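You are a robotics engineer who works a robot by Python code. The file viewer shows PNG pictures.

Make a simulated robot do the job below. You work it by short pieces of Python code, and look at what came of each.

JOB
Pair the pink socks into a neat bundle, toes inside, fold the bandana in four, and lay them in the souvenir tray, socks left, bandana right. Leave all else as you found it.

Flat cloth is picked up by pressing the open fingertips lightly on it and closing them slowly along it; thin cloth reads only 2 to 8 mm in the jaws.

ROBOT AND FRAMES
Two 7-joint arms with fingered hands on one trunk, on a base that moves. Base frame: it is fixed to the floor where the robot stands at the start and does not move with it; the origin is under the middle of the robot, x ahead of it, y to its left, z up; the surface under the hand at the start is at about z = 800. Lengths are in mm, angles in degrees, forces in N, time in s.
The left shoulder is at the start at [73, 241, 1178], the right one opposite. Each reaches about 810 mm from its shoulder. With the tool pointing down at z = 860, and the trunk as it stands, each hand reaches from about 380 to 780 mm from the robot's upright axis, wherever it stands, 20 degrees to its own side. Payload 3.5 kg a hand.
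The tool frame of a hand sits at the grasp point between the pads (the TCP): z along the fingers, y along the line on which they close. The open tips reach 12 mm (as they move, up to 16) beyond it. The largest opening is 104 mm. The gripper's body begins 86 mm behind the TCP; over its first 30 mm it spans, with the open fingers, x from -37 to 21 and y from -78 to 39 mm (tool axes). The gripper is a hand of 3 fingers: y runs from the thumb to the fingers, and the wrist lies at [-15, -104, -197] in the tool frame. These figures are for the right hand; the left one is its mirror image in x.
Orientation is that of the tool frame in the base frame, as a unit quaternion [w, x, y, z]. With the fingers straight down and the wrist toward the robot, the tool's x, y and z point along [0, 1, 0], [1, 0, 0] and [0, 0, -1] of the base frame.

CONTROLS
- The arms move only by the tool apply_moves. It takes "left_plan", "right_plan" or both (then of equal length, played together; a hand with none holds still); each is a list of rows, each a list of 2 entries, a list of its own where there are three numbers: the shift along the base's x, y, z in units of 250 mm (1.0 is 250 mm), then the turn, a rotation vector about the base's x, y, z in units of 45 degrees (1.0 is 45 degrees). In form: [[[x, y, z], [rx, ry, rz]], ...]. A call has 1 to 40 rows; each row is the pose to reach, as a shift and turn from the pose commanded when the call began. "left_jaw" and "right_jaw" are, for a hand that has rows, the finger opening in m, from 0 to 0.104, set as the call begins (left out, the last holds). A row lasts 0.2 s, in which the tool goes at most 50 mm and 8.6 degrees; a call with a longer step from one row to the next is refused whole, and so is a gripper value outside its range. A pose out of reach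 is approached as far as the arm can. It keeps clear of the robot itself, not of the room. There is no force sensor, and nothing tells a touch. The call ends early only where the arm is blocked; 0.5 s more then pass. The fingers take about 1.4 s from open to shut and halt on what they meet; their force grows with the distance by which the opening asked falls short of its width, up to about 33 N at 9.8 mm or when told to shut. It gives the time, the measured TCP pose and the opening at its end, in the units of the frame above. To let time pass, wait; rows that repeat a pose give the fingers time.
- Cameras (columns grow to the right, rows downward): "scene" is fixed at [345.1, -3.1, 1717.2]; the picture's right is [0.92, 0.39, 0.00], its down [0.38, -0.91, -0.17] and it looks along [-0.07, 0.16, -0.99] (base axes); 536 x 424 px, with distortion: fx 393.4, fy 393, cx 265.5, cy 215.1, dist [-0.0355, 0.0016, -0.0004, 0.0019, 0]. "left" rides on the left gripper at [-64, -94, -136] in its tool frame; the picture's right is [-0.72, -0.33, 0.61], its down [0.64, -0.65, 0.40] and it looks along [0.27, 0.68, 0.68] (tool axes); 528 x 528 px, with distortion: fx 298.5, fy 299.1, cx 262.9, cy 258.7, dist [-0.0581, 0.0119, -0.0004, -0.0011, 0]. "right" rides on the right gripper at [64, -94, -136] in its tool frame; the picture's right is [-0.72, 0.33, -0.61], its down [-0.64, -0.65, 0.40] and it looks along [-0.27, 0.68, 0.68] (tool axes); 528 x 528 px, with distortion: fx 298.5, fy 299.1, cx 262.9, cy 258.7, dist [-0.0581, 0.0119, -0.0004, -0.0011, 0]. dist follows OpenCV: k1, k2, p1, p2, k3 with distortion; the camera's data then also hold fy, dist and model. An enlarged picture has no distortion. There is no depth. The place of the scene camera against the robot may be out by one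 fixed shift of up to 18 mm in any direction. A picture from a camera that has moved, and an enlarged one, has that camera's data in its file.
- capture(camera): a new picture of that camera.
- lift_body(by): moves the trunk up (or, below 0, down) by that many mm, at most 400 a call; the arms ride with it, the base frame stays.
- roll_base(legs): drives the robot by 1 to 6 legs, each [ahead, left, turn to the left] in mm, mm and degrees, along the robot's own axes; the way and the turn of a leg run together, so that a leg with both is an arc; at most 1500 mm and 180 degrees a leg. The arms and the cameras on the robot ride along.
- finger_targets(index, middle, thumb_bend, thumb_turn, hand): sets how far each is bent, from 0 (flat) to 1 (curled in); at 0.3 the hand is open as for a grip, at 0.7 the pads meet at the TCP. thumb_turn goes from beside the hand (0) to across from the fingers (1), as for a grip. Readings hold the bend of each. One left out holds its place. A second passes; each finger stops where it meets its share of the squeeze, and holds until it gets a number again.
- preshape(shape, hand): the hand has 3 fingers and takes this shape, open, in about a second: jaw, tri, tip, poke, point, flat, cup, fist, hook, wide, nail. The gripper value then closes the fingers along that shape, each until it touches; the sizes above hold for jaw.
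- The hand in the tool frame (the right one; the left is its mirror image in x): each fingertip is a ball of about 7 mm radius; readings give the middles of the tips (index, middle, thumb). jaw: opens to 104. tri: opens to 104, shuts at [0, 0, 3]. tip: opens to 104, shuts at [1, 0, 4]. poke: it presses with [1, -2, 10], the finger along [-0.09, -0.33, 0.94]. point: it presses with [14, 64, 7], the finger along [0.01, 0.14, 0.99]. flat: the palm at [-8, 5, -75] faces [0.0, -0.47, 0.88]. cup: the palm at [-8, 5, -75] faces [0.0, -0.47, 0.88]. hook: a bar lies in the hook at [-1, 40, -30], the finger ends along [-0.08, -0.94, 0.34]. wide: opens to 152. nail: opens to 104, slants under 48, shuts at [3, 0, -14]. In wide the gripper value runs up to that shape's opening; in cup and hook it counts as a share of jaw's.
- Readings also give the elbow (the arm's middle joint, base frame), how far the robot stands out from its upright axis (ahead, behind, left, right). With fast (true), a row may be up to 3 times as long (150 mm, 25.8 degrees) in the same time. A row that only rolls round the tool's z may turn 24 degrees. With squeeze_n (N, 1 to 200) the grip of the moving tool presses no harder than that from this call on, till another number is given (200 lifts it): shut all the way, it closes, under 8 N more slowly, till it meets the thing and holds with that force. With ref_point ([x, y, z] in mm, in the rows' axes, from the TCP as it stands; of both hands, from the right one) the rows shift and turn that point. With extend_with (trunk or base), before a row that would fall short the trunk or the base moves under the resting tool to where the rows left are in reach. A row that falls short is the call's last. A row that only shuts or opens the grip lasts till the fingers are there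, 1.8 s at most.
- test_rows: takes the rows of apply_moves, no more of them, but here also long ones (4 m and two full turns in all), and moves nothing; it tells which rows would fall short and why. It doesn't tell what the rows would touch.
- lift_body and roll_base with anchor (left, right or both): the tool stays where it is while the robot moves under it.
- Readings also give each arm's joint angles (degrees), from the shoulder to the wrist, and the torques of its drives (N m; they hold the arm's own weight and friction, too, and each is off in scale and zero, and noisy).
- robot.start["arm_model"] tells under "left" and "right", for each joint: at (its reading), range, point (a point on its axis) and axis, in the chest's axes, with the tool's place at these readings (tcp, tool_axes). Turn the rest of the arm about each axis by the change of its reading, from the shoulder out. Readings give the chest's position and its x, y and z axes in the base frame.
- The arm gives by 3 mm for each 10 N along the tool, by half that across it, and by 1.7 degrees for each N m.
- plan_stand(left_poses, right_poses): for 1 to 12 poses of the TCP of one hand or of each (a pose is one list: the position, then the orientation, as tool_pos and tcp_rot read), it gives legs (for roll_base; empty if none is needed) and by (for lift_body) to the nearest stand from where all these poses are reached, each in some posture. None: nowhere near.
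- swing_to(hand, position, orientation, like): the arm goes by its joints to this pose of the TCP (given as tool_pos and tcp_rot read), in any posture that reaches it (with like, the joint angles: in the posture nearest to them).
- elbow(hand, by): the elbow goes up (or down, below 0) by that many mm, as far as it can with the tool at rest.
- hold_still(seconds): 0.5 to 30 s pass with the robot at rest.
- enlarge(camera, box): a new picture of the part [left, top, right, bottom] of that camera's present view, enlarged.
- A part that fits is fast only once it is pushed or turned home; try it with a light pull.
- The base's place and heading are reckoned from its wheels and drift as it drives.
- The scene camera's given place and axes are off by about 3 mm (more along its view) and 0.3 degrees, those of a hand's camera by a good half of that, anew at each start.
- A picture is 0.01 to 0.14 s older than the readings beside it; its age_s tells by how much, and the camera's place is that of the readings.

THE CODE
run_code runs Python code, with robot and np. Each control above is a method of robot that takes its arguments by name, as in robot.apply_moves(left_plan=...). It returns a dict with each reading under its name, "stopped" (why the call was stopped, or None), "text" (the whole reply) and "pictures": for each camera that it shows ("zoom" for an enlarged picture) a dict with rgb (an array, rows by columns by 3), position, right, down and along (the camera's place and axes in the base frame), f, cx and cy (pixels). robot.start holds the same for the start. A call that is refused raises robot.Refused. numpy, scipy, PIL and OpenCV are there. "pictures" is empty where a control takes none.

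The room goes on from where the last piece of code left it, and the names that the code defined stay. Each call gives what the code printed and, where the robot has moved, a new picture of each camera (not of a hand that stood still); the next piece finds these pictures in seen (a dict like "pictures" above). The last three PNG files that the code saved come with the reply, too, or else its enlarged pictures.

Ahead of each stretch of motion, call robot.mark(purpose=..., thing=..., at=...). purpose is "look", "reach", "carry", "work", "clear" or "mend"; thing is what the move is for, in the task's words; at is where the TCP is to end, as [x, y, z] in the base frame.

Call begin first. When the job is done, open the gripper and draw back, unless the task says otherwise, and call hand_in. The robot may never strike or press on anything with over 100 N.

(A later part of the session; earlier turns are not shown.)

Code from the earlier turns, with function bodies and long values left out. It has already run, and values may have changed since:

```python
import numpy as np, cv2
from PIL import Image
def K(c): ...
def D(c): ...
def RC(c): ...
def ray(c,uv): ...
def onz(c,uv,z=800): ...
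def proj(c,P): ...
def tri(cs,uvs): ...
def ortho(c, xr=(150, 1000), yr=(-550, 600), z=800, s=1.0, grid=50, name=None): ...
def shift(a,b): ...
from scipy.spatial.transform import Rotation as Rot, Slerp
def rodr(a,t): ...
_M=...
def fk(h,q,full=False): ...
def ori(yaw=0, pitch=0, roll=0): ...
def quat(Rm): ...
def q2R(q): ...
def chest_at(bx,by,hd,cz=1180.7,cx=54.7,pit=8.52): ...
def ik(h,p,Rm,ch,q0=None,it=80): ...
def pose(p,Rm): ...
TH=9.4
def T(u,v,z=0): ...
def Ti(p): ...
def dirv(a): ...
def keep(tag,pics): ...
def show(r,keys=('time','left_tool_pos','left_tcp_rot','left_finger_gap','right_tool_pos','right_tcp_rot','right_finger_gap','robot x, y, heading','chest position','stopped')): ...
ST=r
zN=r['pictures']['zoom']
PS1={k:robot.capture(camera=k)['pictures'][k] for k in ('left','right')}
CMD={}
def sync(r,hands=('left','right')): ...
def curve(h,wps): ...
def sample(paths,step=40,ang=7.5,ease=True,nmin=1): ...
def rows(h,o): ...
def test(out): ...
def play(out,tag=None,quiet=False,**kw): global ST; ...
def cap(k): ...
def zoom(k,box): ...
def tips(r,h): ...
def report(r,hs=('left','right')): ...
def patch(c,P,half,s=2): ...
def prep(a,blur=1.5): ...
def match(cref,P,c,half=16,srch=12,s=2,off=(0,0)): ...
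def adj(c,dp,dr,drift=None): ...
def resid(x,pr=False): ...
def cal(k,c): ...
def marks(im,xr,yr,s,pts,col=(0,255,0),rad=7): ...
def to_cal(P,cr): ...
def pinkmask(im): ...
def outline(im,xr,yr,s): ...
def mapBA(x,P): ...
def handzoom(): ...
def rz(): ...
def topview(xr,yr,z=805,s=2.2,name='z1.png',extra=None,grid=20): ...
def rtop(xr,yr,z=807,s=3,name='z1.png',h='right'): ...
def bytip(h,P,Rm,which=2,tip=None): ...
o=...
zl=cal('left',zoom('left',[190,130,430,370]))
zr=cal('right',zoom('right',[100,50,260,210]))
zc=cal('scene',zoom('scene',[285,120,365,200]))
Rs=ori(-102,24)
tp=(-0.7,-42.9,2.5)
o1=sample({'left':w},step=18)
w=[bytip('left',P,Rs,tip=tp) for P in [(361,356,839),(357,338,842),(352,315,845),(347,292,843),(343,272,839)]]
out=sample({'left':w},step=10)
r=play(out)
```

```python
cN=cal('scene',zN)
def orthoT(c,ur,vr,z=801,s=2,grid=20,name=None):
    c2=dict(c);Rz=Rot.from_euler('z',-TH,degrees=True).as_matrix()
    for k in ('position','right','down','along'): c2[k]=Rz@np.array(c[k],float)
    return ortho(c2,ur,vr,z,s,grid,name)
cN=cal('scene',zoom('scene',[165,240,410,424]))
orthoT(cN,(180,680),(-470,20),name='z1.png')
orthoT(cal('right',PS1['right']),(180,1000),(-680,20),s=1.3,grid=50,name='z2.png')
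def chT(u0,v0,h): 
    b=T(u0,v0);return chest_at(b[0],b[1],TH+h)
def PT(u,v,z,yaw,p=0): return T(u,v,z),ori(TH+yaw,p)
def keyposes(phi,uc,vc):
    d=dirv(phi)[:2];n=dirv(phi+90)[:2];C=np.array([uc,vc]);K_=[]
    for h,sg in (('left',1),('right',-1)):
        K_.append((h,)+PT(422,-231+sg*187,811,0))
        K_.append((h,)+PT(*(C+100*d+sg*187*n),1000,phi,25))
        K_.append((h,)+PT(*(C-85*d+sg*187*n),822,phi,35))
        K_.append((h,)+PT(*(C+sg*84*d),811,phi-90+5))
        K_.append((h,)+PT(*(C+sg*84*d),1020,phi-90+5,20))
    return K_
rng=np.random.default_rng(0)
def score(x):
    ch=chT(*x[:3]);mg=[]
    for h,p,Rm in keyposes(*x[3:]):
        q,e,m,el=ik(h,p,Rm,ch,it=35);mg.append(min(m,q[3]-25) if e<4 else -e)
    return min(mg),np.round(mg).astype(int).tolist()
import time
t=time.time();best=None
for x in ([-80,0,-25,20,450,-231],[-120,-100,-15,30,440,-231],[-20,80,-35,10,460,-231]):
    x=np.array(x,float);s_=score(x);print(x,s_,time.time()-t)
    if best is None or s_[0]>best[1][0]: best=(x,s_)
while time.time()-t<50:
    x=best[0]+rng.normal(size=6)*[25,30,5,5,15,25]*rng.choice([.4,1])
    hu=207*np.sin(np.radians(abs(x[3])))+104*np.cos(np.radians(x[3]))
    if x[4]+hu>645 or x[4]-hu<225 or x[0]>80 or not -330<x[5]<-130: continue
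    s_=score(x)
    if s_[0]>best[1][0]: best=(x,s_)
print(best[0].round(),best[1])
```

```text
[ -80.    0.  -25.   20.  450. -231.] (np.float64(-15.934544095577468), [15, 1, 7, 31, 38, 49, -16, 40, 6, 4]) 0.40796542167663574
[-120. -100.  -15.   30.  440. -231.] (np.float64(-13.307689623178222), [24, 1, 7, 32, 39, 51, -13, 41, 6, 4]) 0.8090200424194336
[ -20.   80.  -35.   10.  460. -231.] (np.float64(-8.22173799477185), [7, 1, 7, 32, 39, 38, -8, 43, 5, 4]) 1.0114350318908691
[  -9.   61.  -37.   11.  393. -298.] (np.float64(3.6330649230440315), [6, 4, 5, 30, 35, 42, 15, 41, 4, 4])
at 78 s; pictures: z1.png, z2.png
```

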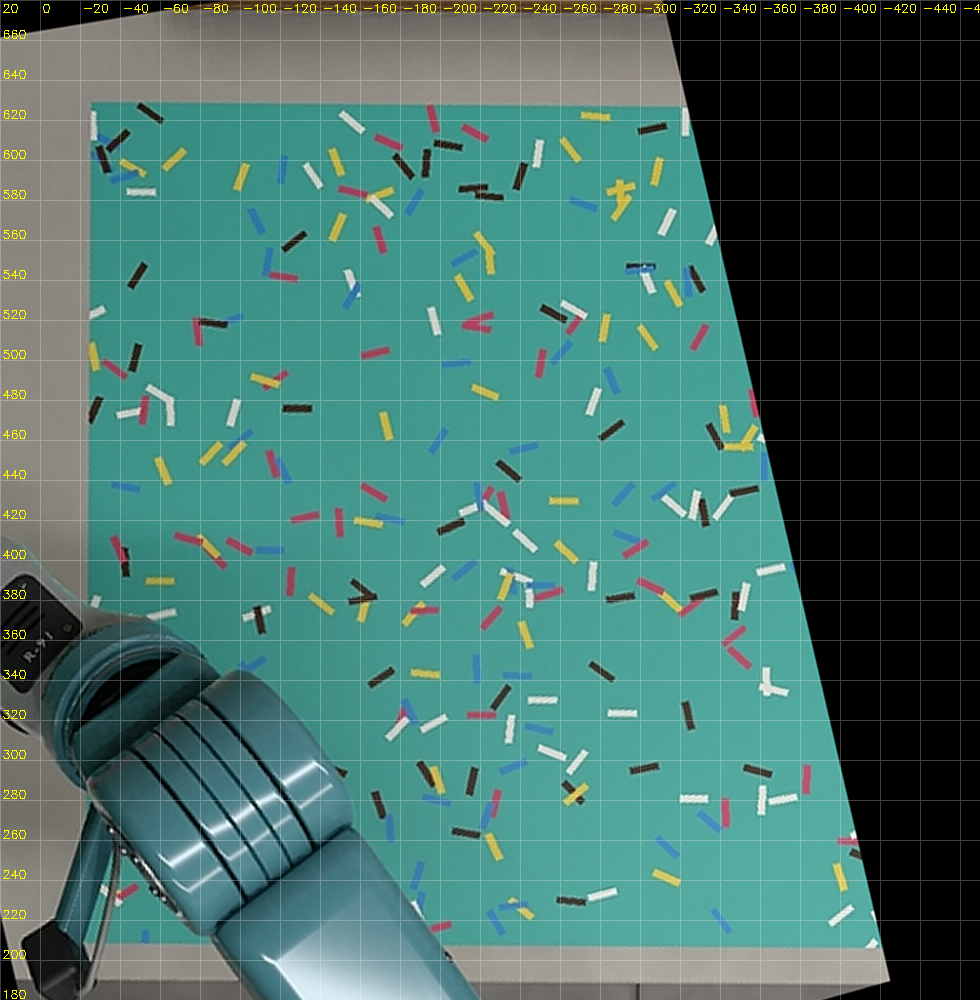

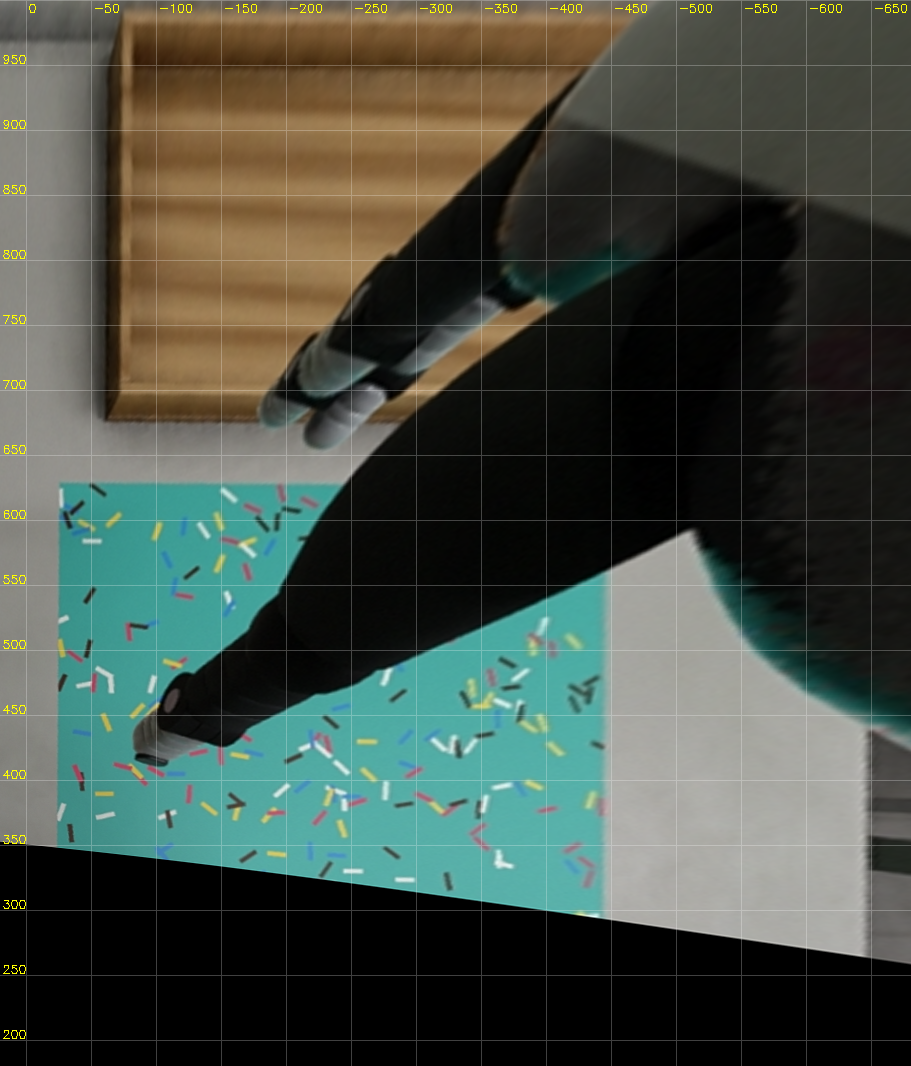

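```python
def relmap(stand):
    # poses in table frame for a robot at stand -> same relative poses for the robot as it stands now
    bx,by,hd=ST['robot x, y, heading'];b=T(stand[0],stand[1]);h2=TH+stand[2]
    Rz=Rot.from_euler('z',hd-h2,degrees=True).as_matrix()
    return lambda p,Rm:(Rz@(p-b)+np.array([bx,by,0]),Rz@Rm)
def seq(sg,phi,uc,vc,sA,sB,sC):
    d=dirv(phi)[:2];n=dirv(phi+90)[:2];C=np.array([uc,vc]);A,B,Cc=relmap(sA),relmap(sB),relmap(sC)
    return [A(*PT(418,-235+sg*190,880,0)),A(*PT(418,-235+sg*190,811,0)),A(*PT(440,-235+sg*190,1010,0,15)),A(*PT(*(C+100*d+sg*190*n),1000,phi,25)),A(*PT(*(C-85*d+sg*190*n),822,phi,35)),
      B(*PT(*(C+sg*130*d),900,phi-60)),B(*PT(*(C+sg*86*d),850,phi-85)),B(*PT(*(C+sg*86*d),811,phi-85)),B(*PT(*(C+sg*86*d),1030,phi-85,20)),
      Cc(*PT(750,-445+sg*86,1040,0,30)),Cc(*PT(915,-445+sg*86,1000,0,35)),Cc(*PT(730,-445+sg*86,832,0,30))]
cands=[(11,393,-298,(-9,61,-37),(-9,61,-37),(60,-445,0)),(25,450,-235,(-80,-235,0),(-10,40,-32),(60,-445,0)),(25,420,-260,(-90,-80,-15),(-90,-80,-15),(60,-445,0)),(20,440,-250,(-60,-150,-8),(20,90,-38),(30,-445,0))]
for cnd in cands:
    out={h:seq(sg,*cnd) for h,sg in (('left',1),('right',-1))}
    print(cnd)
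    try: test(out)
    except Exception as e: print('ERR',e)
    bx,by,hd=ST['robot x, y, heading'];ch=chest_at(bx,by,hd)
    for h in out:
        q=None;s_=''
        for p,Rm in out[h]:
            q,e,m,el=ik(h,p,Rm,ch,q0=None,it=60);rg=_M[h]['rg'];j=np.argmin(np.minimum(q-rg[:,0],rg[:,1]-q))
            s_+=f' {m:.0f}(j{j+1})' if e<3 else f' X{e:.0f}'
        print('  ',h,s_)
```

```text
(11, 393, -298, (-9, 61, -37), (-9, 61, -37), (60, -445, 0))
12 rows: left hand would fall short: row 5, 6, 11 (row 5: joint 6, 7 at its end (1 is at the shoulder); short by 140.0 mm and 7.0 degrees; another posture of the arm reaches the last pose; with extend_with the robot looks for a place from which the rows are in reach)
right hand would fall short: row 11 (row 11: the arm is stretched; short by 19.0 mm and 1.0 degrees; another posture of the arm reaches the last pose; with extend_with the robot looks for a place from which the rows are in reach)
left fingertips at the last pose, as now bent (base frame): [[676.0, 207.0, 848.0], [680.0, 224.0, 848.0], [606.0, 232.0, 807.0]]
right fingertips at the last pose, as now bent (base frame): [[635.0, 52.0, 850.0], [631.0, 36.0, 850.0], [562.0, 65.0, 808.0]]
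   left  5(j6) 8(j6) 5(j4) 7(j6) 3(j2) 29(j2) 31(j2) 30(j2) 37(j2) 32(j2) X26 29(j2)
   right  47(j2) 45(j2) 49(j6) 35(j2) 52(j5) 6(j6) 2(j6) 3(j6) 9(j6) 39(j2) X26 38(j2)
(25, 450, -235, (-80, -235, 0), (-10, 40, -32), (60, -445, 0))
12 rows: left hand would fall short: row 5, 11, 12 (row 5: the arm would meet the robot's body; short by 15.0 mm and 1.0 degrees; another posture of the arm reaches the last pose; with extend_with the robot looks for a place from which the rows are in reach)
right hand would fall short: row 11 (row 11: the arm is stretched; short by 21.0 mm and 1.0 degrees; another posture of the arm reaches the last pose; with extend_with the robot looks for a place from which the rows are in reach)
left fingertips at the last pose, as now bent (base frame): [[676.0, 207.0, 848.0], [680.0, 224.0, 848.0], [606.0, 232.0, 807.0]]
right fingertips at the last pose, as now bent (base frame): [[635.0, 52.0, 850.0], [631.0, 36.0, 850.0], [562.0, 65.0, 808.0]]
   left  19(j6) 30(j4) 13(j6) 10(j6) 21(j4) 27(j6) 38(j2) 37(j2) 33(j4) 32(j2) X26 29(j2)
   right  23(j4) 30(j4) 14(j4) 49(j2) 36(j4) 11(j6) 2(j6) 8(j6) 10(j6) 39(j2) X26 38(j2)
(25, 420, -260, (-90, -80, -15), (-90, -80, -15), (60, -445, 0))
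12 rows: left hand would fall short: row 5, 6, 11 (row 5: the arm would meet the robot's body; short by 83.0 mm and 4.0 degrees; another posture of the arm reaches the last pose; with extend_with the robot looks for a place from which the rows are in reach)
right hand would fall short: row 9, 10, 11 (row 9: the arm would meet the robot's body; short by 145.0 mm and 15.0 degrees; another posture of the arm reaches the last pose; with extend_with the robot looks for a place from which the rows are in reach)
left fingertips at the last pose, as now bent (base frame): [[676.0, 207.0, 848.0], [680.0, 224.0, 848.0], [606.0, 232.0, 807.0]]
right fingertips at the last pose, as now bent (base frame): [[635.0, 52.0, 850.0], [631.0, 36.0, 850.0], [562.0, 65.0, 808.0]]
   left  7(j6) 21(j6) 3(j6) 5(j6) 13(j2) 28(j2) 30(j2) 29(j2) 36(j2) 32(j2) X26 29(j2)
   right  42(j6) 51(j6) 35(j4) 42(j2) 45(j3) 5(j6) 5(j6) 2(j6) 10(j6) 39(j2) X26 38(j2)
(20, 440, -250, (-60, -150, -8), (20, 90, -38), (30, -445, 0))
12 rows: left hand would fall short: row 5, 6, 11, 12 (row 5: joint 6, 7 at its end (1 is at the shoulder); short by 97.0 mm and 5.0 degrees; another posture of the arm reaches the last pose; with extend_with the robot looks for a place from which the rows are in reach)
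right hand would fall short: row 11, 12 (row 11: the arm is stretched; short by 52.0 mm and 1.0 degrees; another posture of the arm reaches the last pose; with extend_with the robot looks for a place from which the rows are in reach)
left fingertips at the last pose, as now bent (base frame): [[705.0, 200.0, 848.0], [709.0, 216.0, 848.0], [635.0, 224.0, 807.0]]
right fingertips at the last pose, as now bent (base frame): [[664.0, 45.0, 850.0], [660.0, 28.0, 850.0], [591.0, 58.0, 808.0]]
   left  10(j6) 22(j4) 2(j6) 9(j6) 26(j4) 26(j6) 36(j2) 35(j2) 34(j6) 30(j2) X59 27(j2)
   right  27(j4) 33(j4) 17(j4) 53(j2) 37(j4) 14(j6) 4(j6) 10(j6) 9(j6) 37(j2) X59 34(j2)
at 78 s; pictures: scene
```

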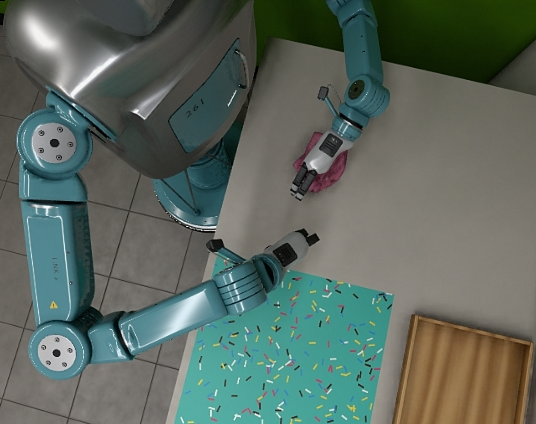

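```python
def seq(sg,phi,uc,vc,sA,sB,sC,dev=8):
    d=dirv(phi)[:2];n=dirv(phi+90)[:2];C=np.array([uc,vc]);A,B,Cc=relmap(sA),relmap(sB),relmap(sC)
    return [A(*PT(418,-235+sg*190,880,0)),A(*PT(418,-235+sg*190,811,0)),A(*PT(470,-235+sg*190,1010,0,20)),A(*PT(*(C+115*d+sg*190*n),1000,phi,25)),A(*PT(*(C-85*d+sg*190*n),822,phi,35)),A(*PT(*(C-85*d+sg*190*n),900,phi,15)),
      B(*PT(*(C+sg*86*d),870,phi-90+dev)),B(*PT(*(C+sg*86*d),811,phi-90+dev)),B(*PT(*(C+sg*86*d),1030,phi-90+dev,15)),
      Cc(*PT(750,-445+sg*86,1040,0,30)),Cc(*PT(915,-445+sg*86,1000,0,35)),Cc(*PT(730,-445+sg*86,832,0,30))]
cands=[(0,440,-235,(-120,-235,0),(100,220,-52),(100,-445,0)),(12,440,-235,(-130,-280,6),(50,190,-42),(100,-445,0)),(20,440,-235,(-120,-350,12),(10,150,-36),(110,-445,0)),(12,420,-235,(-150,-280,6),(70,210,-45),(110,-445,0))]
for cnd in cands:
    out={h:seq(sg,*cnd) for h,sg in (('left',1),('right',-1))}
    print(cnd)
    try: print(robot.test_rows(**{h+'_plan':rows(h,o) for h,o in out.items()})['text'].split('left fingertips')[0])
    except Exception as e: print('ERR',e)
    bx,by,hd=ST['robot x, y, heading'];ch=chest_at(bx,by,hd)
    for h in out:
        q=None;s_=''
        for p,Rm in out[h]:
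            q,e,m,el=ik(h,p,Rm,ch,q0=None,it=60);rg=_M[h]['rg'];j=np.argmin(np.minimum(q-rg[:,0],rg[:,1]-q))
            s_+=f' {m:.0f}(j{j+1})' if e<3 else f' X{e:.0f}'
        print('  ',h,s_)
```

```text
(0, 440, -235, (-120, -235, 0), (100, 220, -52), (100, -445, 0))
every row is in reach

   left  23(j6) 34(j6) 25(j6) 42(j2) 21(j4) 9(j4) 32(j2) 31(j2) 35(j6) 34(j2) 20(j2) 32(j2)
   right  30(j6) 39(j4) 27(j4) 45(j6) 21(j4) 9(j4) 2(j6) 11(j6) 9(j6) 34(j6) 24(j2) 41(j2)
(12, 440, -235, (-130, -280, 6), (50, 190, -42), (100, -445, 0))
every row is in reach

   left  28(j6) 38(j6) 32(j6) 37(j6) 21(j4) 9(j4) 27(j2) 26(j2) 32(j2) 34(j2) 20(j2) 32(j2)
   right  26(j6) 35(j6) 25(j4) 52(j2) 26(j4) 16(j4) 6(j6) 15(j6) 8(j6) 34(j6) 24(j2) 41(j2)
(20, 440, -235, (-120, -350, 12), (10, 150, -36), (110, -445, 0))
every row is in reach

   left  32(j6) 43(j6) 38(j6) 36(j6) 21(j4) 8(j4) 27(j2) 26(j2) 32(j2) 32(j6) 22(j2) 32(j2)
   right  19(j6) 28(j6) 16(j6) 50(j2) 27(j4) 17(j4) 8(j6) 16(j6) 8(j6) 32(j6) 26(j2) 42(j2)
(12, 420, -235, (-150, -280, 6), (70, 210, -45), (110, -445, 0))
every row is in reach

   left  30(j6) 40(j6) 34(j6) 37(j6) 21(j4) 9(j4) 27(j2) 26(j2) 31(j2) 32(j6) 22(j2) 32(j2)
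   right  28(j6) 37(j6) 28(j6) 52(j2) 26(j4) 16(j4) 8(j6) 16(j6) 8(j6) 32(j6) 26(j2) 42(j2)
at 78 s; pictures: scene
```

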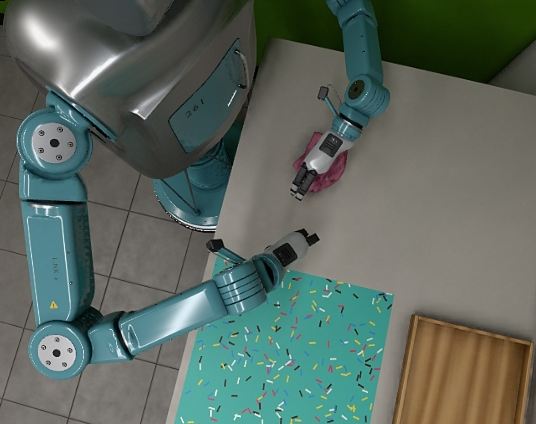

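```python
sA=(-130,-270,5)
A=relmap(sA)
tl=A(*PT(418,-45,905,0,1.3));tr_=A(*PT(418,-425,905,0,1.3));print(tl[0],tr_[0])
robot.mark(purpose='clear',thing='sock bundle',at=[float(x) for x in tl[0]])
l0=CMD['left'][0].copy();r0,Rr0=CMD['right']
out=sample({'left':[(l0+[0,-3,26],ori(-101,22)),(np.array([430,280,915.]),ori(-62,10)),tl],
            'right':[(r0+[8,-7,0],ori(52,0)),((r0+tr_[0])/2,ori(18,1)),tr_]},step=40,ang=8)
test(out)
r=play(out,left_jaw=0.044,right_jaw=0.044)
_=topview((260,440),(220,440),z=820,s=3.5,name='z1.png')
```

```text
[560.97408045 336.16817664 905.        ] [434.12747394 -22.03558998 905.        ]
13 rows: every row is in reach
left fingertips at the last pose, as now bent (base frame): [[599.0, 317.0, 901.0], [605.0, 333.0, 901.0], [521.0, 351.0, 900.0]]
right fingertips at the last pose, as now bent (base frame): [[476.0, -30.0, 902.0], [470.0, -46.0, 902.0], [393.0, -8.0, 901.0]]
t 81.4 stopped None chest [22.9, 294.0, 1181.4]
  left [562.1 338.  901.8] err [ 1.1  1.8 -3.2] ang 0.2 gap 42.7 tips [[-5.9, 28.9, 3.9], [12.0, 29.1, 4.3], [0.1, -29.8, 3.3]] 
     q [48.9, 29.3, -37.5, 106.3, 26.9, -87.4, 36.3] tau [8.66, 1.53, 3.11, 2.77, -0.5, 0.72, 0.09] elb [417. 540. 984.]
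  right [436.2 -22.4 903.3] err [ 2.1 -0.4 -1.7] ang 0.3 gap 43.6 tips [[5.2, 29.2, 4.2], [-10.7, 28.1, 4.2], [0.3, -30.4, 3.1]] 
     q [65.8, 46.7, -65.4, 115.8, 34.5, -83.7, 67.0] tau [11.13, 0.73, 5.31, 2.05, -0.45, 0.28, 0.05] elb [  86. -204. 1068.]
at 81 s; pictures: scene, right, left, z1.png
```

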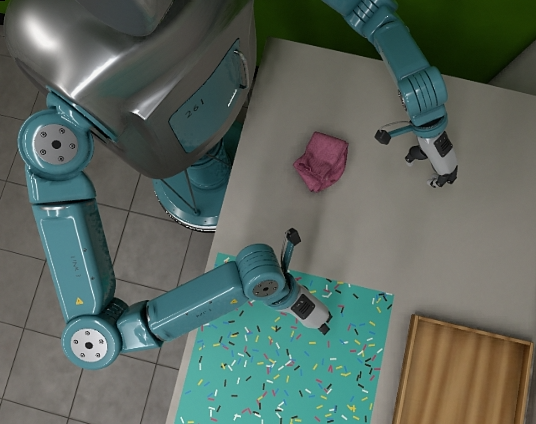

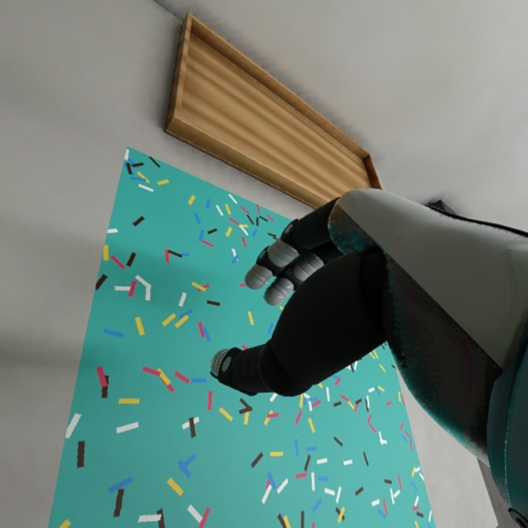

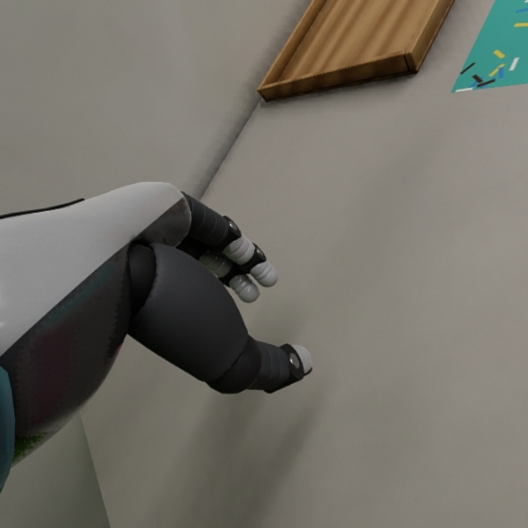

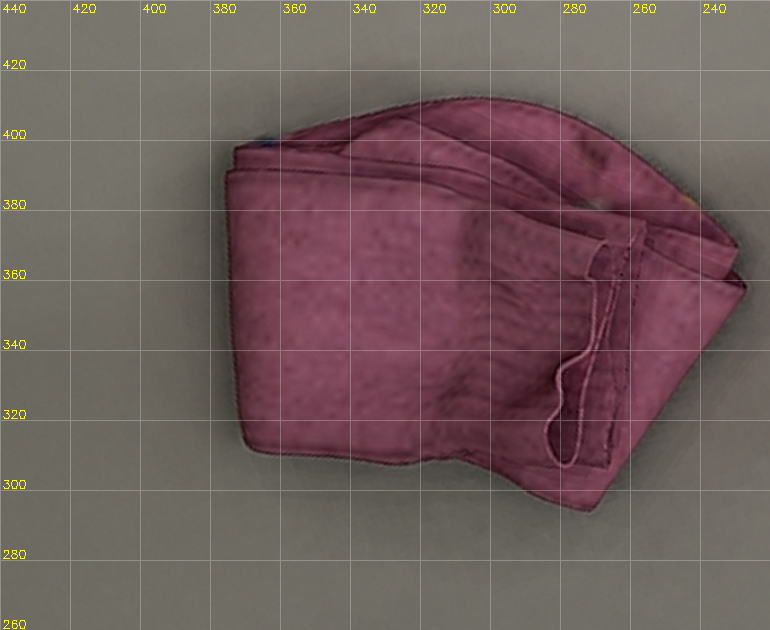

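```python
def leg_to(stand):
    bx,by,hd=ST['robot x, y, heading'];b=T(stand[0],stand[1]);th=TH+stand[2]-hd
    d=Rot.from_euler('z',-(hd+th/2),degrees=True).as_matrix()@(b-np.array([bx,by,0]))
    k=1 if abs(th)<1e-3 else np.radians(th/2)/np.sin(np.radians(th/2))
    return [float(d[0]*k),float(d[1]*k),float(th)]
def drive(stand,**kw):
    global ST
    lg=leg_to(stand);print(lg)
    old=ST['robot x, y, heading']
    r=robot.roll_base(legs=[lg],**kw);ST=r
    new=r['robot x, y, heading']
    Rz=Rot.from_euler('z',new[2]-old[2],degrees=True).as_matrix()
    for h in CMD:
        p,Rm=CMD[h];CMD[h]=(Rz@(p-np.r_[old[:2],0])+np.r_[new[:2],0],Rz@Rm)
    print('base',new,Ti(np.r_[new[:2],0]).round(),new[2]-TH);report(r);return r
BUN0=cal('scene',zoom('scene',[280,115,370,205]))
PRE={k:cap(k) for k in ('left','right')}
robot.mark(purpose='reach',thing='bandana, middle of both side edges',at=[float(x) for x in T(418,-45,905)])
r=drive(sA)
PA={k:cap(k) for k in ('left','right')}
for k in PA: orthoT(cal(k,PA[k]),(180,1000),(-680,60),s=1.2,grid=50,name=f'z_{k}.png')
```

```text
[-53.50283103579791, -601.0041837378183, 28.9]
base [-82.3, -273.3, 14.8] [-126. -256.    0.] 5.4
t 84.9 stopped None chest [-31.0, -262.6, 1180.1]
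  left [418.1  40.4 902. ] err [-1.3 -1.3 -3. ] ang 0.2 gap 42.7 tips [[-5.9, 28.9, 3.9], [12.0, 29.1, 4.3], [0.1, -29.8, 3.3]] 
     q [48.8, 29.3, -37.5, 106.3, 26.8, -87.3, 36.3] tau [8.84, 1.79, 3.53, 2.46, -0.32, 0.65, 0.07] elb [106. 140. 987.]
  right [ 482.  -335.1  903.3] err [-2.1 -2.3 -1.7] ang 0.4 gap 43.6 tips [[5.2, 29.2, 4.2], [-10.7, 28.1, 4.2], [0.3, -30.4, 3.1]] 
     q [65.8, 46.7, -65.4, 115.9, 34.5, -83.7, 66.9] tau [11.09, 1.26, 5.7, 2.37, -0.49, 0.19, 0.19] elb [ 185. -673. 1066.]
at 85 s; pictures: scene, right, left, z_left.png, z_right.png
```

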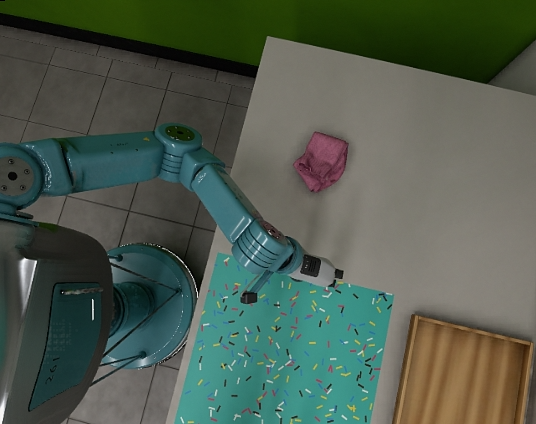

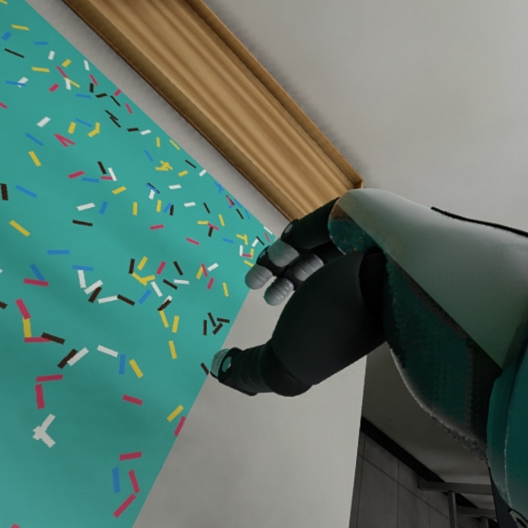

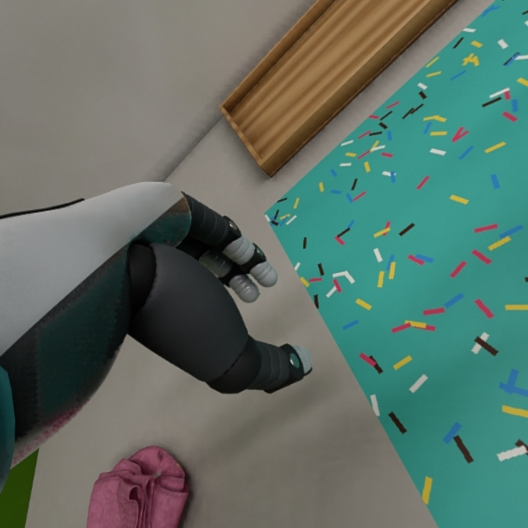

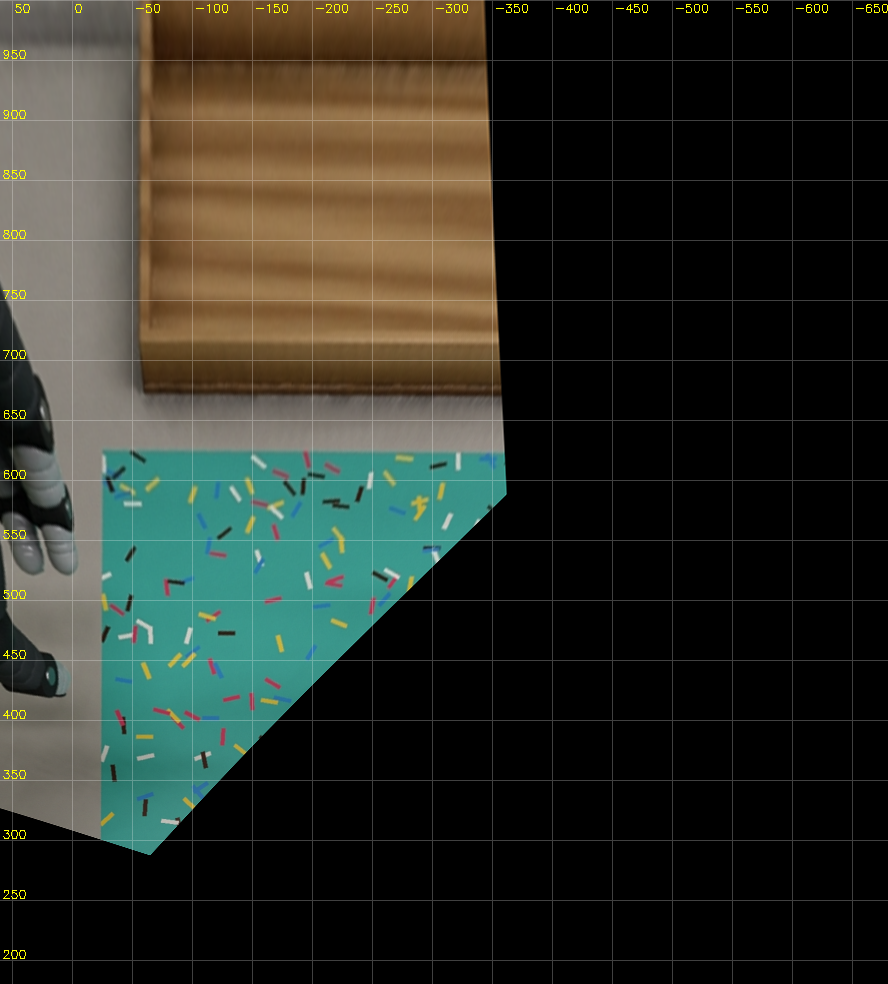

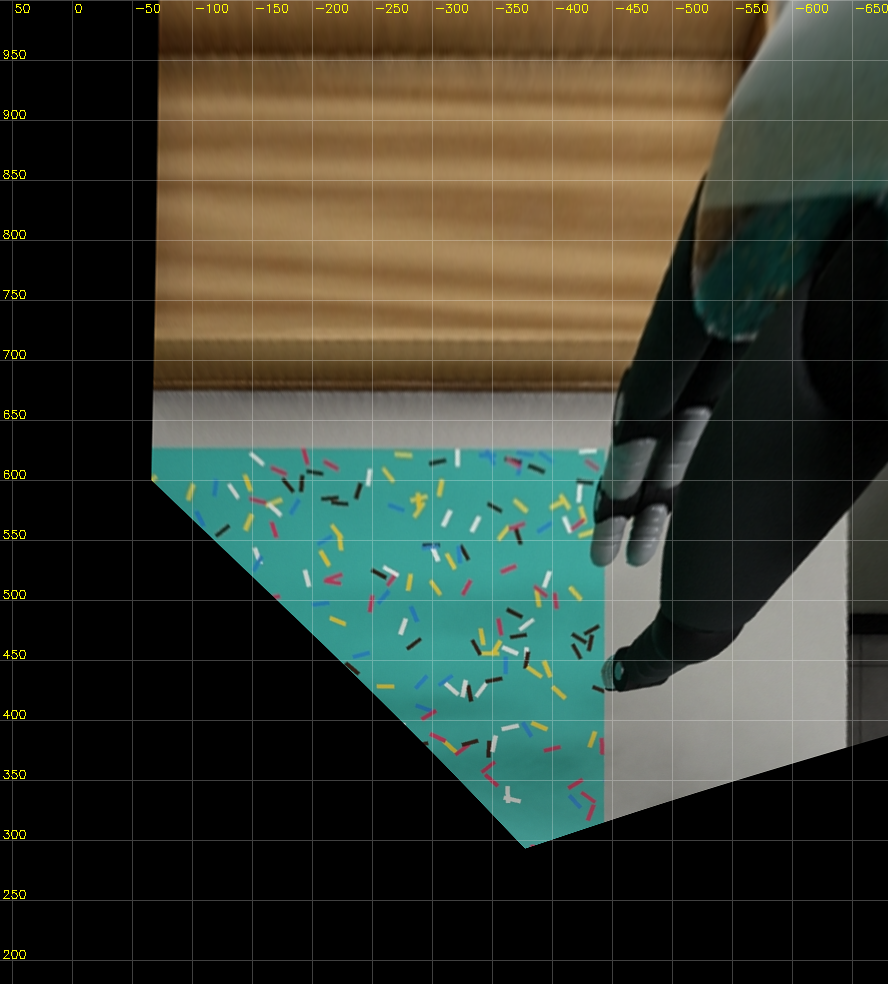

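```python
bl=PT(416,-45,811,0,1.0);br=PT(417.5,-423,811,0,1.0)
out=sample({'left':[(bl[0]+[0,0,25],bl[1]),bl],'right':[(br[0]+[0,0,25],br[1]),br]},step=20)
r=play(out)
print(Ti(tips(r,'left')).round(1),Ti(tips(r,'right')).round(1))
for k,vr in (('left',(-200,10)),('right',(-480,-270))):
    c=cal(k,cap(k));im=orthoT(c,(330,650),vr,z=801,s=2.5);marks(im,(330,650),vr,2.5,Ti(tips(r,k)));Image.fromarray(im).save(f'z_{k}.png')
```

```text
t 86.5 stopped None chest [-30.6, -263.0, 1180.3]
  left [416.1  21.6 812.2] err [-1.7 -1.9  1.2] ang 0.3 gap 43.6 tips [[-5.9, 28.9, 3.9], [12.0, 29.1, 4.3], [0.1, -29.8, 3.3]] 
     q [40.8, 26.8, -41.6, 99.1, 18.9, -74.6, 37.3] tau [5.99, 1.47, 1.7, 1.59, 0.02, -0.05, 0.01] elb [ 76. 123. 954.]
  right [ 480.2 -352.7  812.7] err [-0.8 -3.6  1.7] ang 0.6 gap 43.4 tips [[5.2, 29.2, 4.2], [-10.7, 28.1, 4.2], [0.7, -29.2, 3.2]] 
     q [55.1, 47.1, -68.5, 109.6, 23.8, -72.0, 69.2] tau [7.81, 1.92, 3.46, 2.25, 0.09, -0.15, 0.11] elb [ 158. -677. 1029.]
[[443.  -52.6 808.9]
 [443.3 -34.7 808.4]
 [384.3 -46.5 808.3]] [[ 445.4 -421.2  809.3]
 [ 444.4 -437.1  809.3]
 [ 387.  -425.8  808.7]]
at 86 s; pictures: scene, right, left, z_left.png, z_right.png
```

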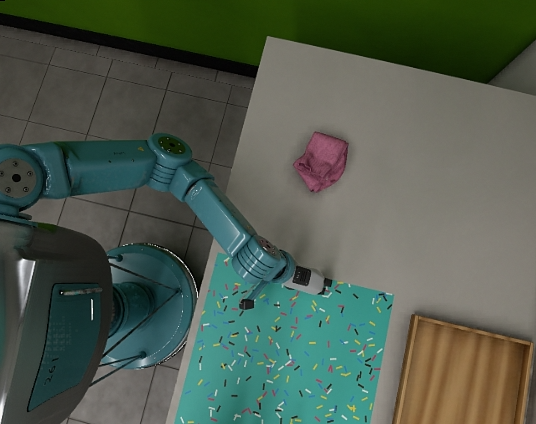

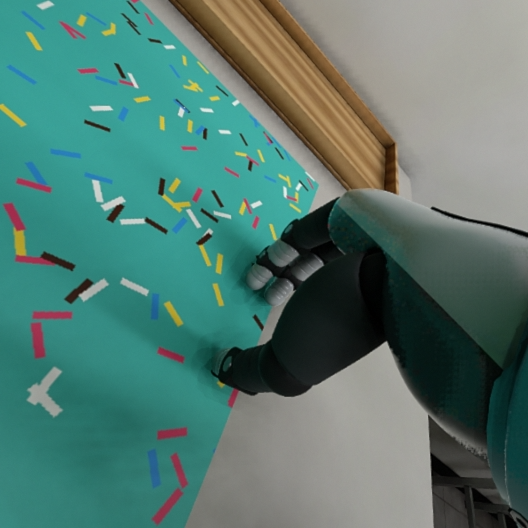

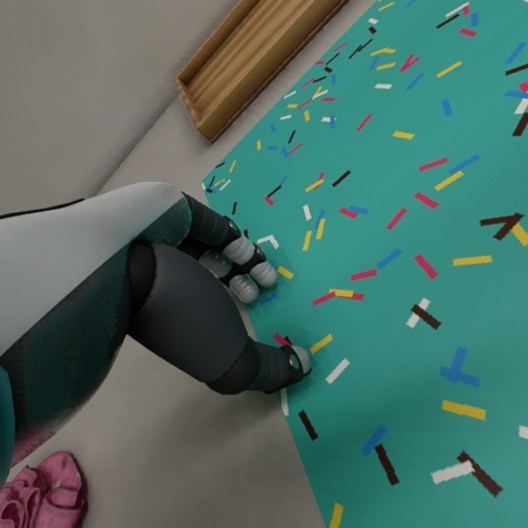

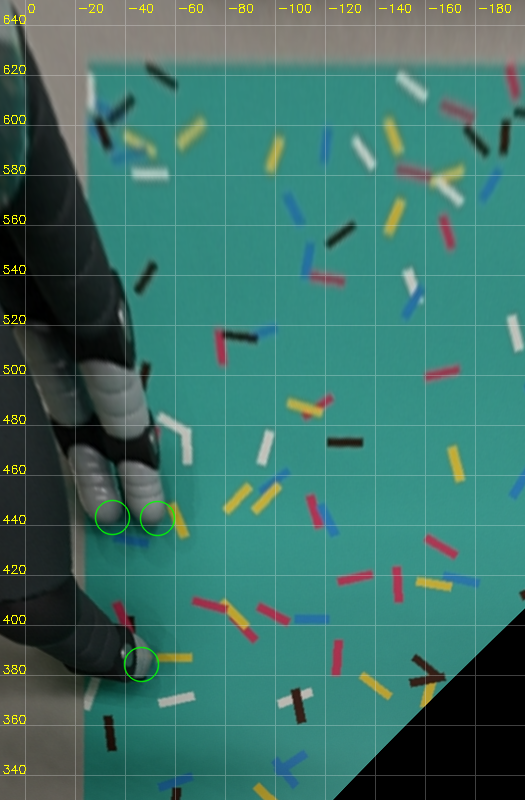

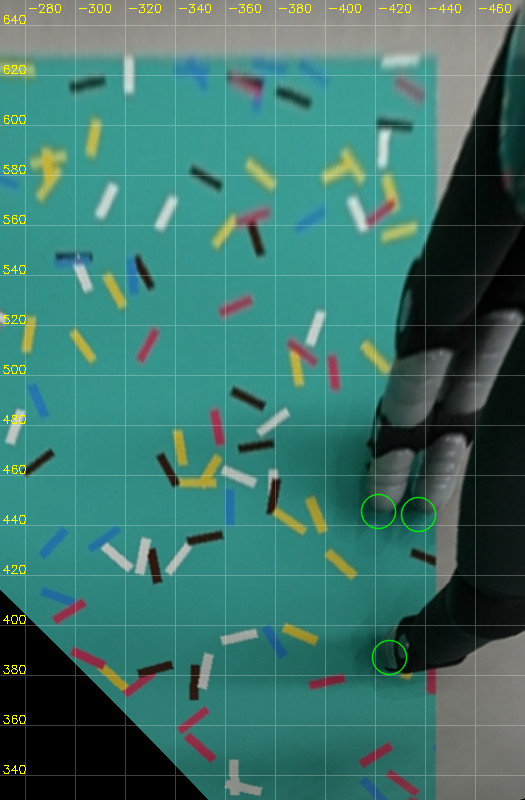

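```python
o={h:[(CMD[h][0]+[0,0,-0.5],CMD[h][1])]*8 for h in ('left','right')}
r=play(o,left_jaw=0.0,right_jaw=0.0,squeeze_n=12)
print(Ti(tips(r,'left')).round(1),Ti(tips(r,'right')).round(1))
handzoom()
```

```text
t 89.4 stopped None chest [-30.8, -263.0, 1180.1]
  left [415.7  21.6 812. ] err [-2.1 -1.9  1.5] ang 0.4 gap 0.3 tips [[-6.1, -4.0, 2.3], [10.6, -5.3, 1.2], [-0.2, -16.8, 1.7]] 
     q [40.7, 26.8, -41.6, 99.1, 19.0, -74.5, 37.3] tau [6.18, 2.28, 2.35, 1.56, -0.41, 0.25, 0.02] elb [ 76. 123. 954.]
  right [ 478.2 -352.5  813. ] err [-2.8 -3.4  2.5] ang 0.3 gap 0.0 tips [[7.8, -1.1, 2.7], [-10.4, -0.5, 3.7], [-0.5, -4.8, 4.6]] 
     q [55.2, 47.0, -68.5, 109.6, 24.0, -72.0, 69.2] tau [7.7, 2.65, 3.28, 1.37, -0.34, -0.1, 0.16] elb [ 158. -677. 1029.]
[[409.7 -52.7 809.7]
 [408.4 -36.  810.6]
 [396.9 -46.7 810. ]] [[ 413.1 -418.1  810.3]
 [ 413.8 -436.3  809.3]
 [ 409.5 -426.4  808.3]]
at 90 s; pictures: scene, right, left, z1.png, z2.png
```

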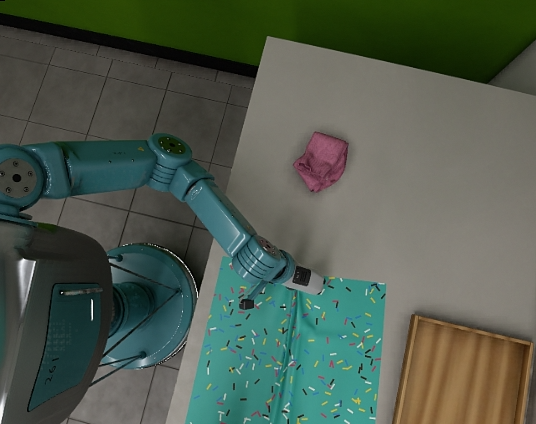

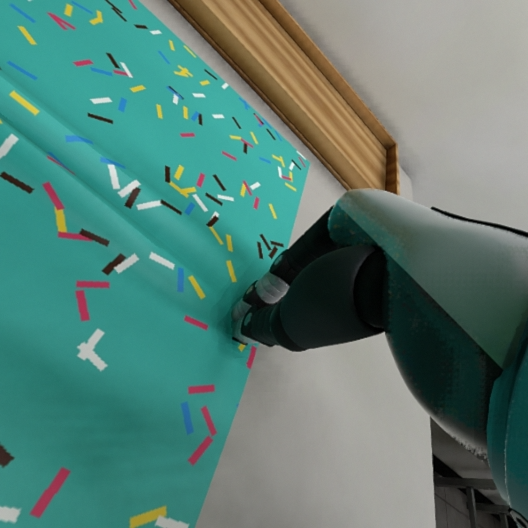

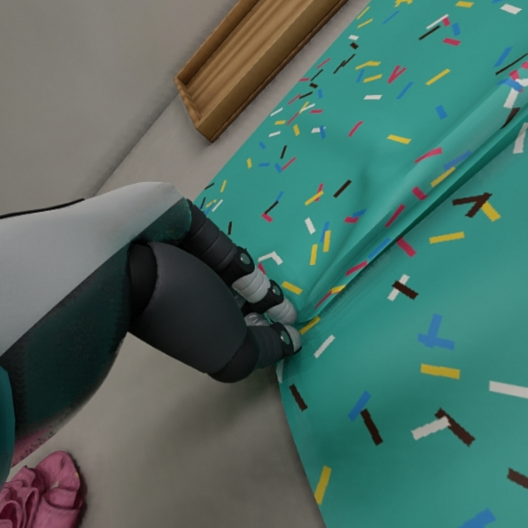

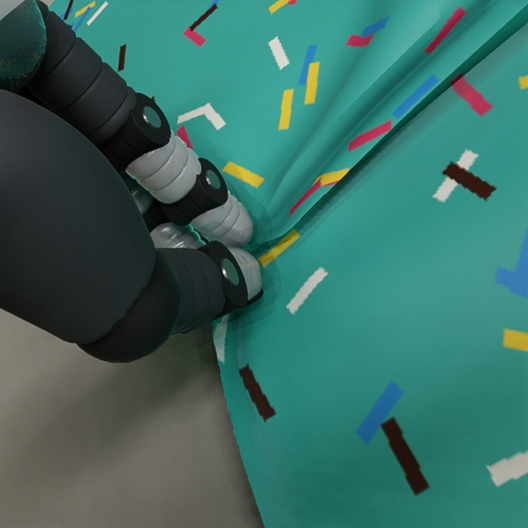

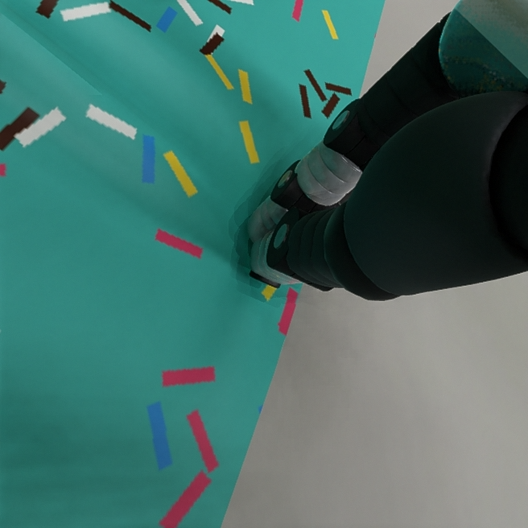

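```python
Image.fromarray(zoom('left',[240,270,350,380])['rgb']).save('z3.png')
robot.mark(purpose='work',thing='fold the bandana in half',at=[float(x) for x in T(500,-45,1010)])
o={h:[(CMD[h][0]+[0,0,dz],CMD[h][1]) for dz in (5,13,23,33,40)] for h in ('left','right')}
r=play(o)
handzoom()
```

```text
t 92.9 stopped None chest [-30.5, -262.2, 1180.0]
  left [413.   19.7 847.3] err [-4.8 -3.8 -3.2] ang 0.2 gap 0.0 tips [[-6.4, -3.6, 1.9], [10.6, -5.3, 1.2], [0.2, -16.1, 1.5]] 
     q [43.1, 27.4, -40.1, 103.8, 21.1, -80.8, 37.3] tau [8.69, 1.79, 3.2, 2.73, -0.41, 0.57, 0.07] elb [ 88. 125. 963.]
  right [ 480.3 -353.5  850.2] err [-0.7 -4.4 -0.3] ang 0.3 gap 0.0 tips [[5.8, 1.8, 4.1], [-10.7, 3.1, 3.0], [-2.3, -2.9, 3.1]] 
     q [59.2, 48.7, -67.4, 113.7, 28.6, -76.4, 68.4] tau [10.9, 1.75, 5.52, 2.56, -0.44, 0.26, 0.16] elb [ 166. -681. 1049.]
at 94 s; pictures: scene, right, left, z3.png, z1.png, z2.png
```

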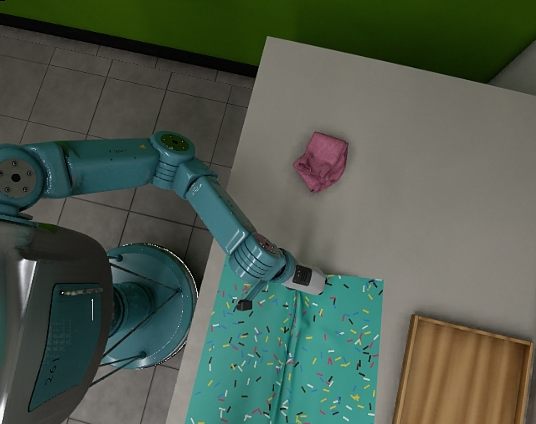

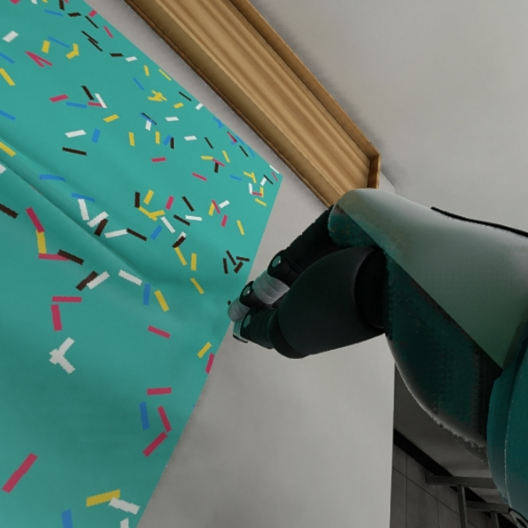

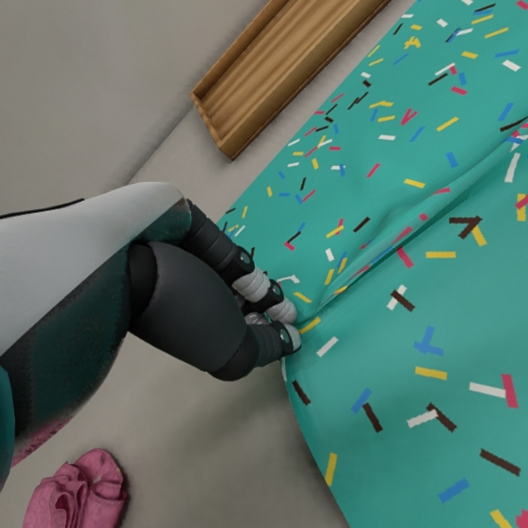

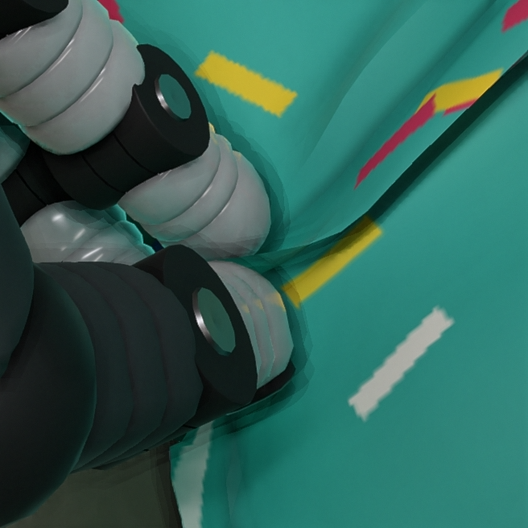

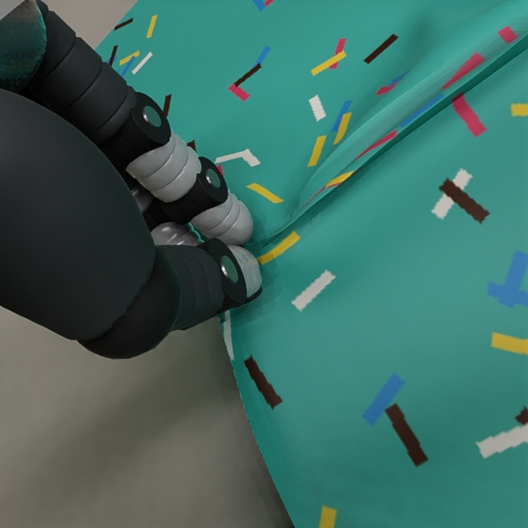

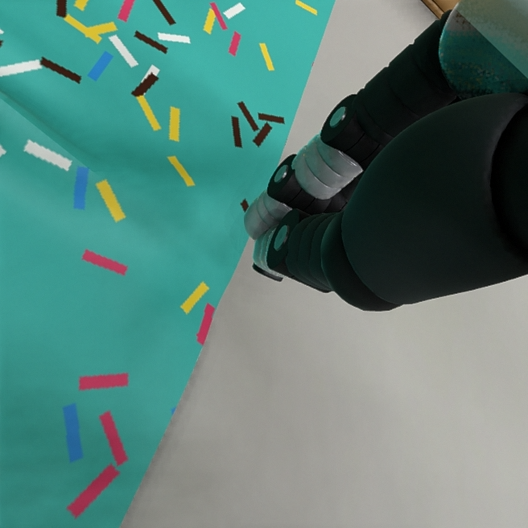

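```python
c=cal('right',cap('right'));vr=(-480,-270);im=orthoT(c,(300,650),vr,z=801,s=2.5);marks(im,(300,650),vr,2.5,Ti(tips(ST,'right')));Image.fromarray(im).save('z1.png')
orthoT(cal('scene',zoom('scene',[165,240,410,424])),(180,680),(-470,20),name='z2.png')
```

```text
at 97 s; pictures: z1.png, z2.png
```

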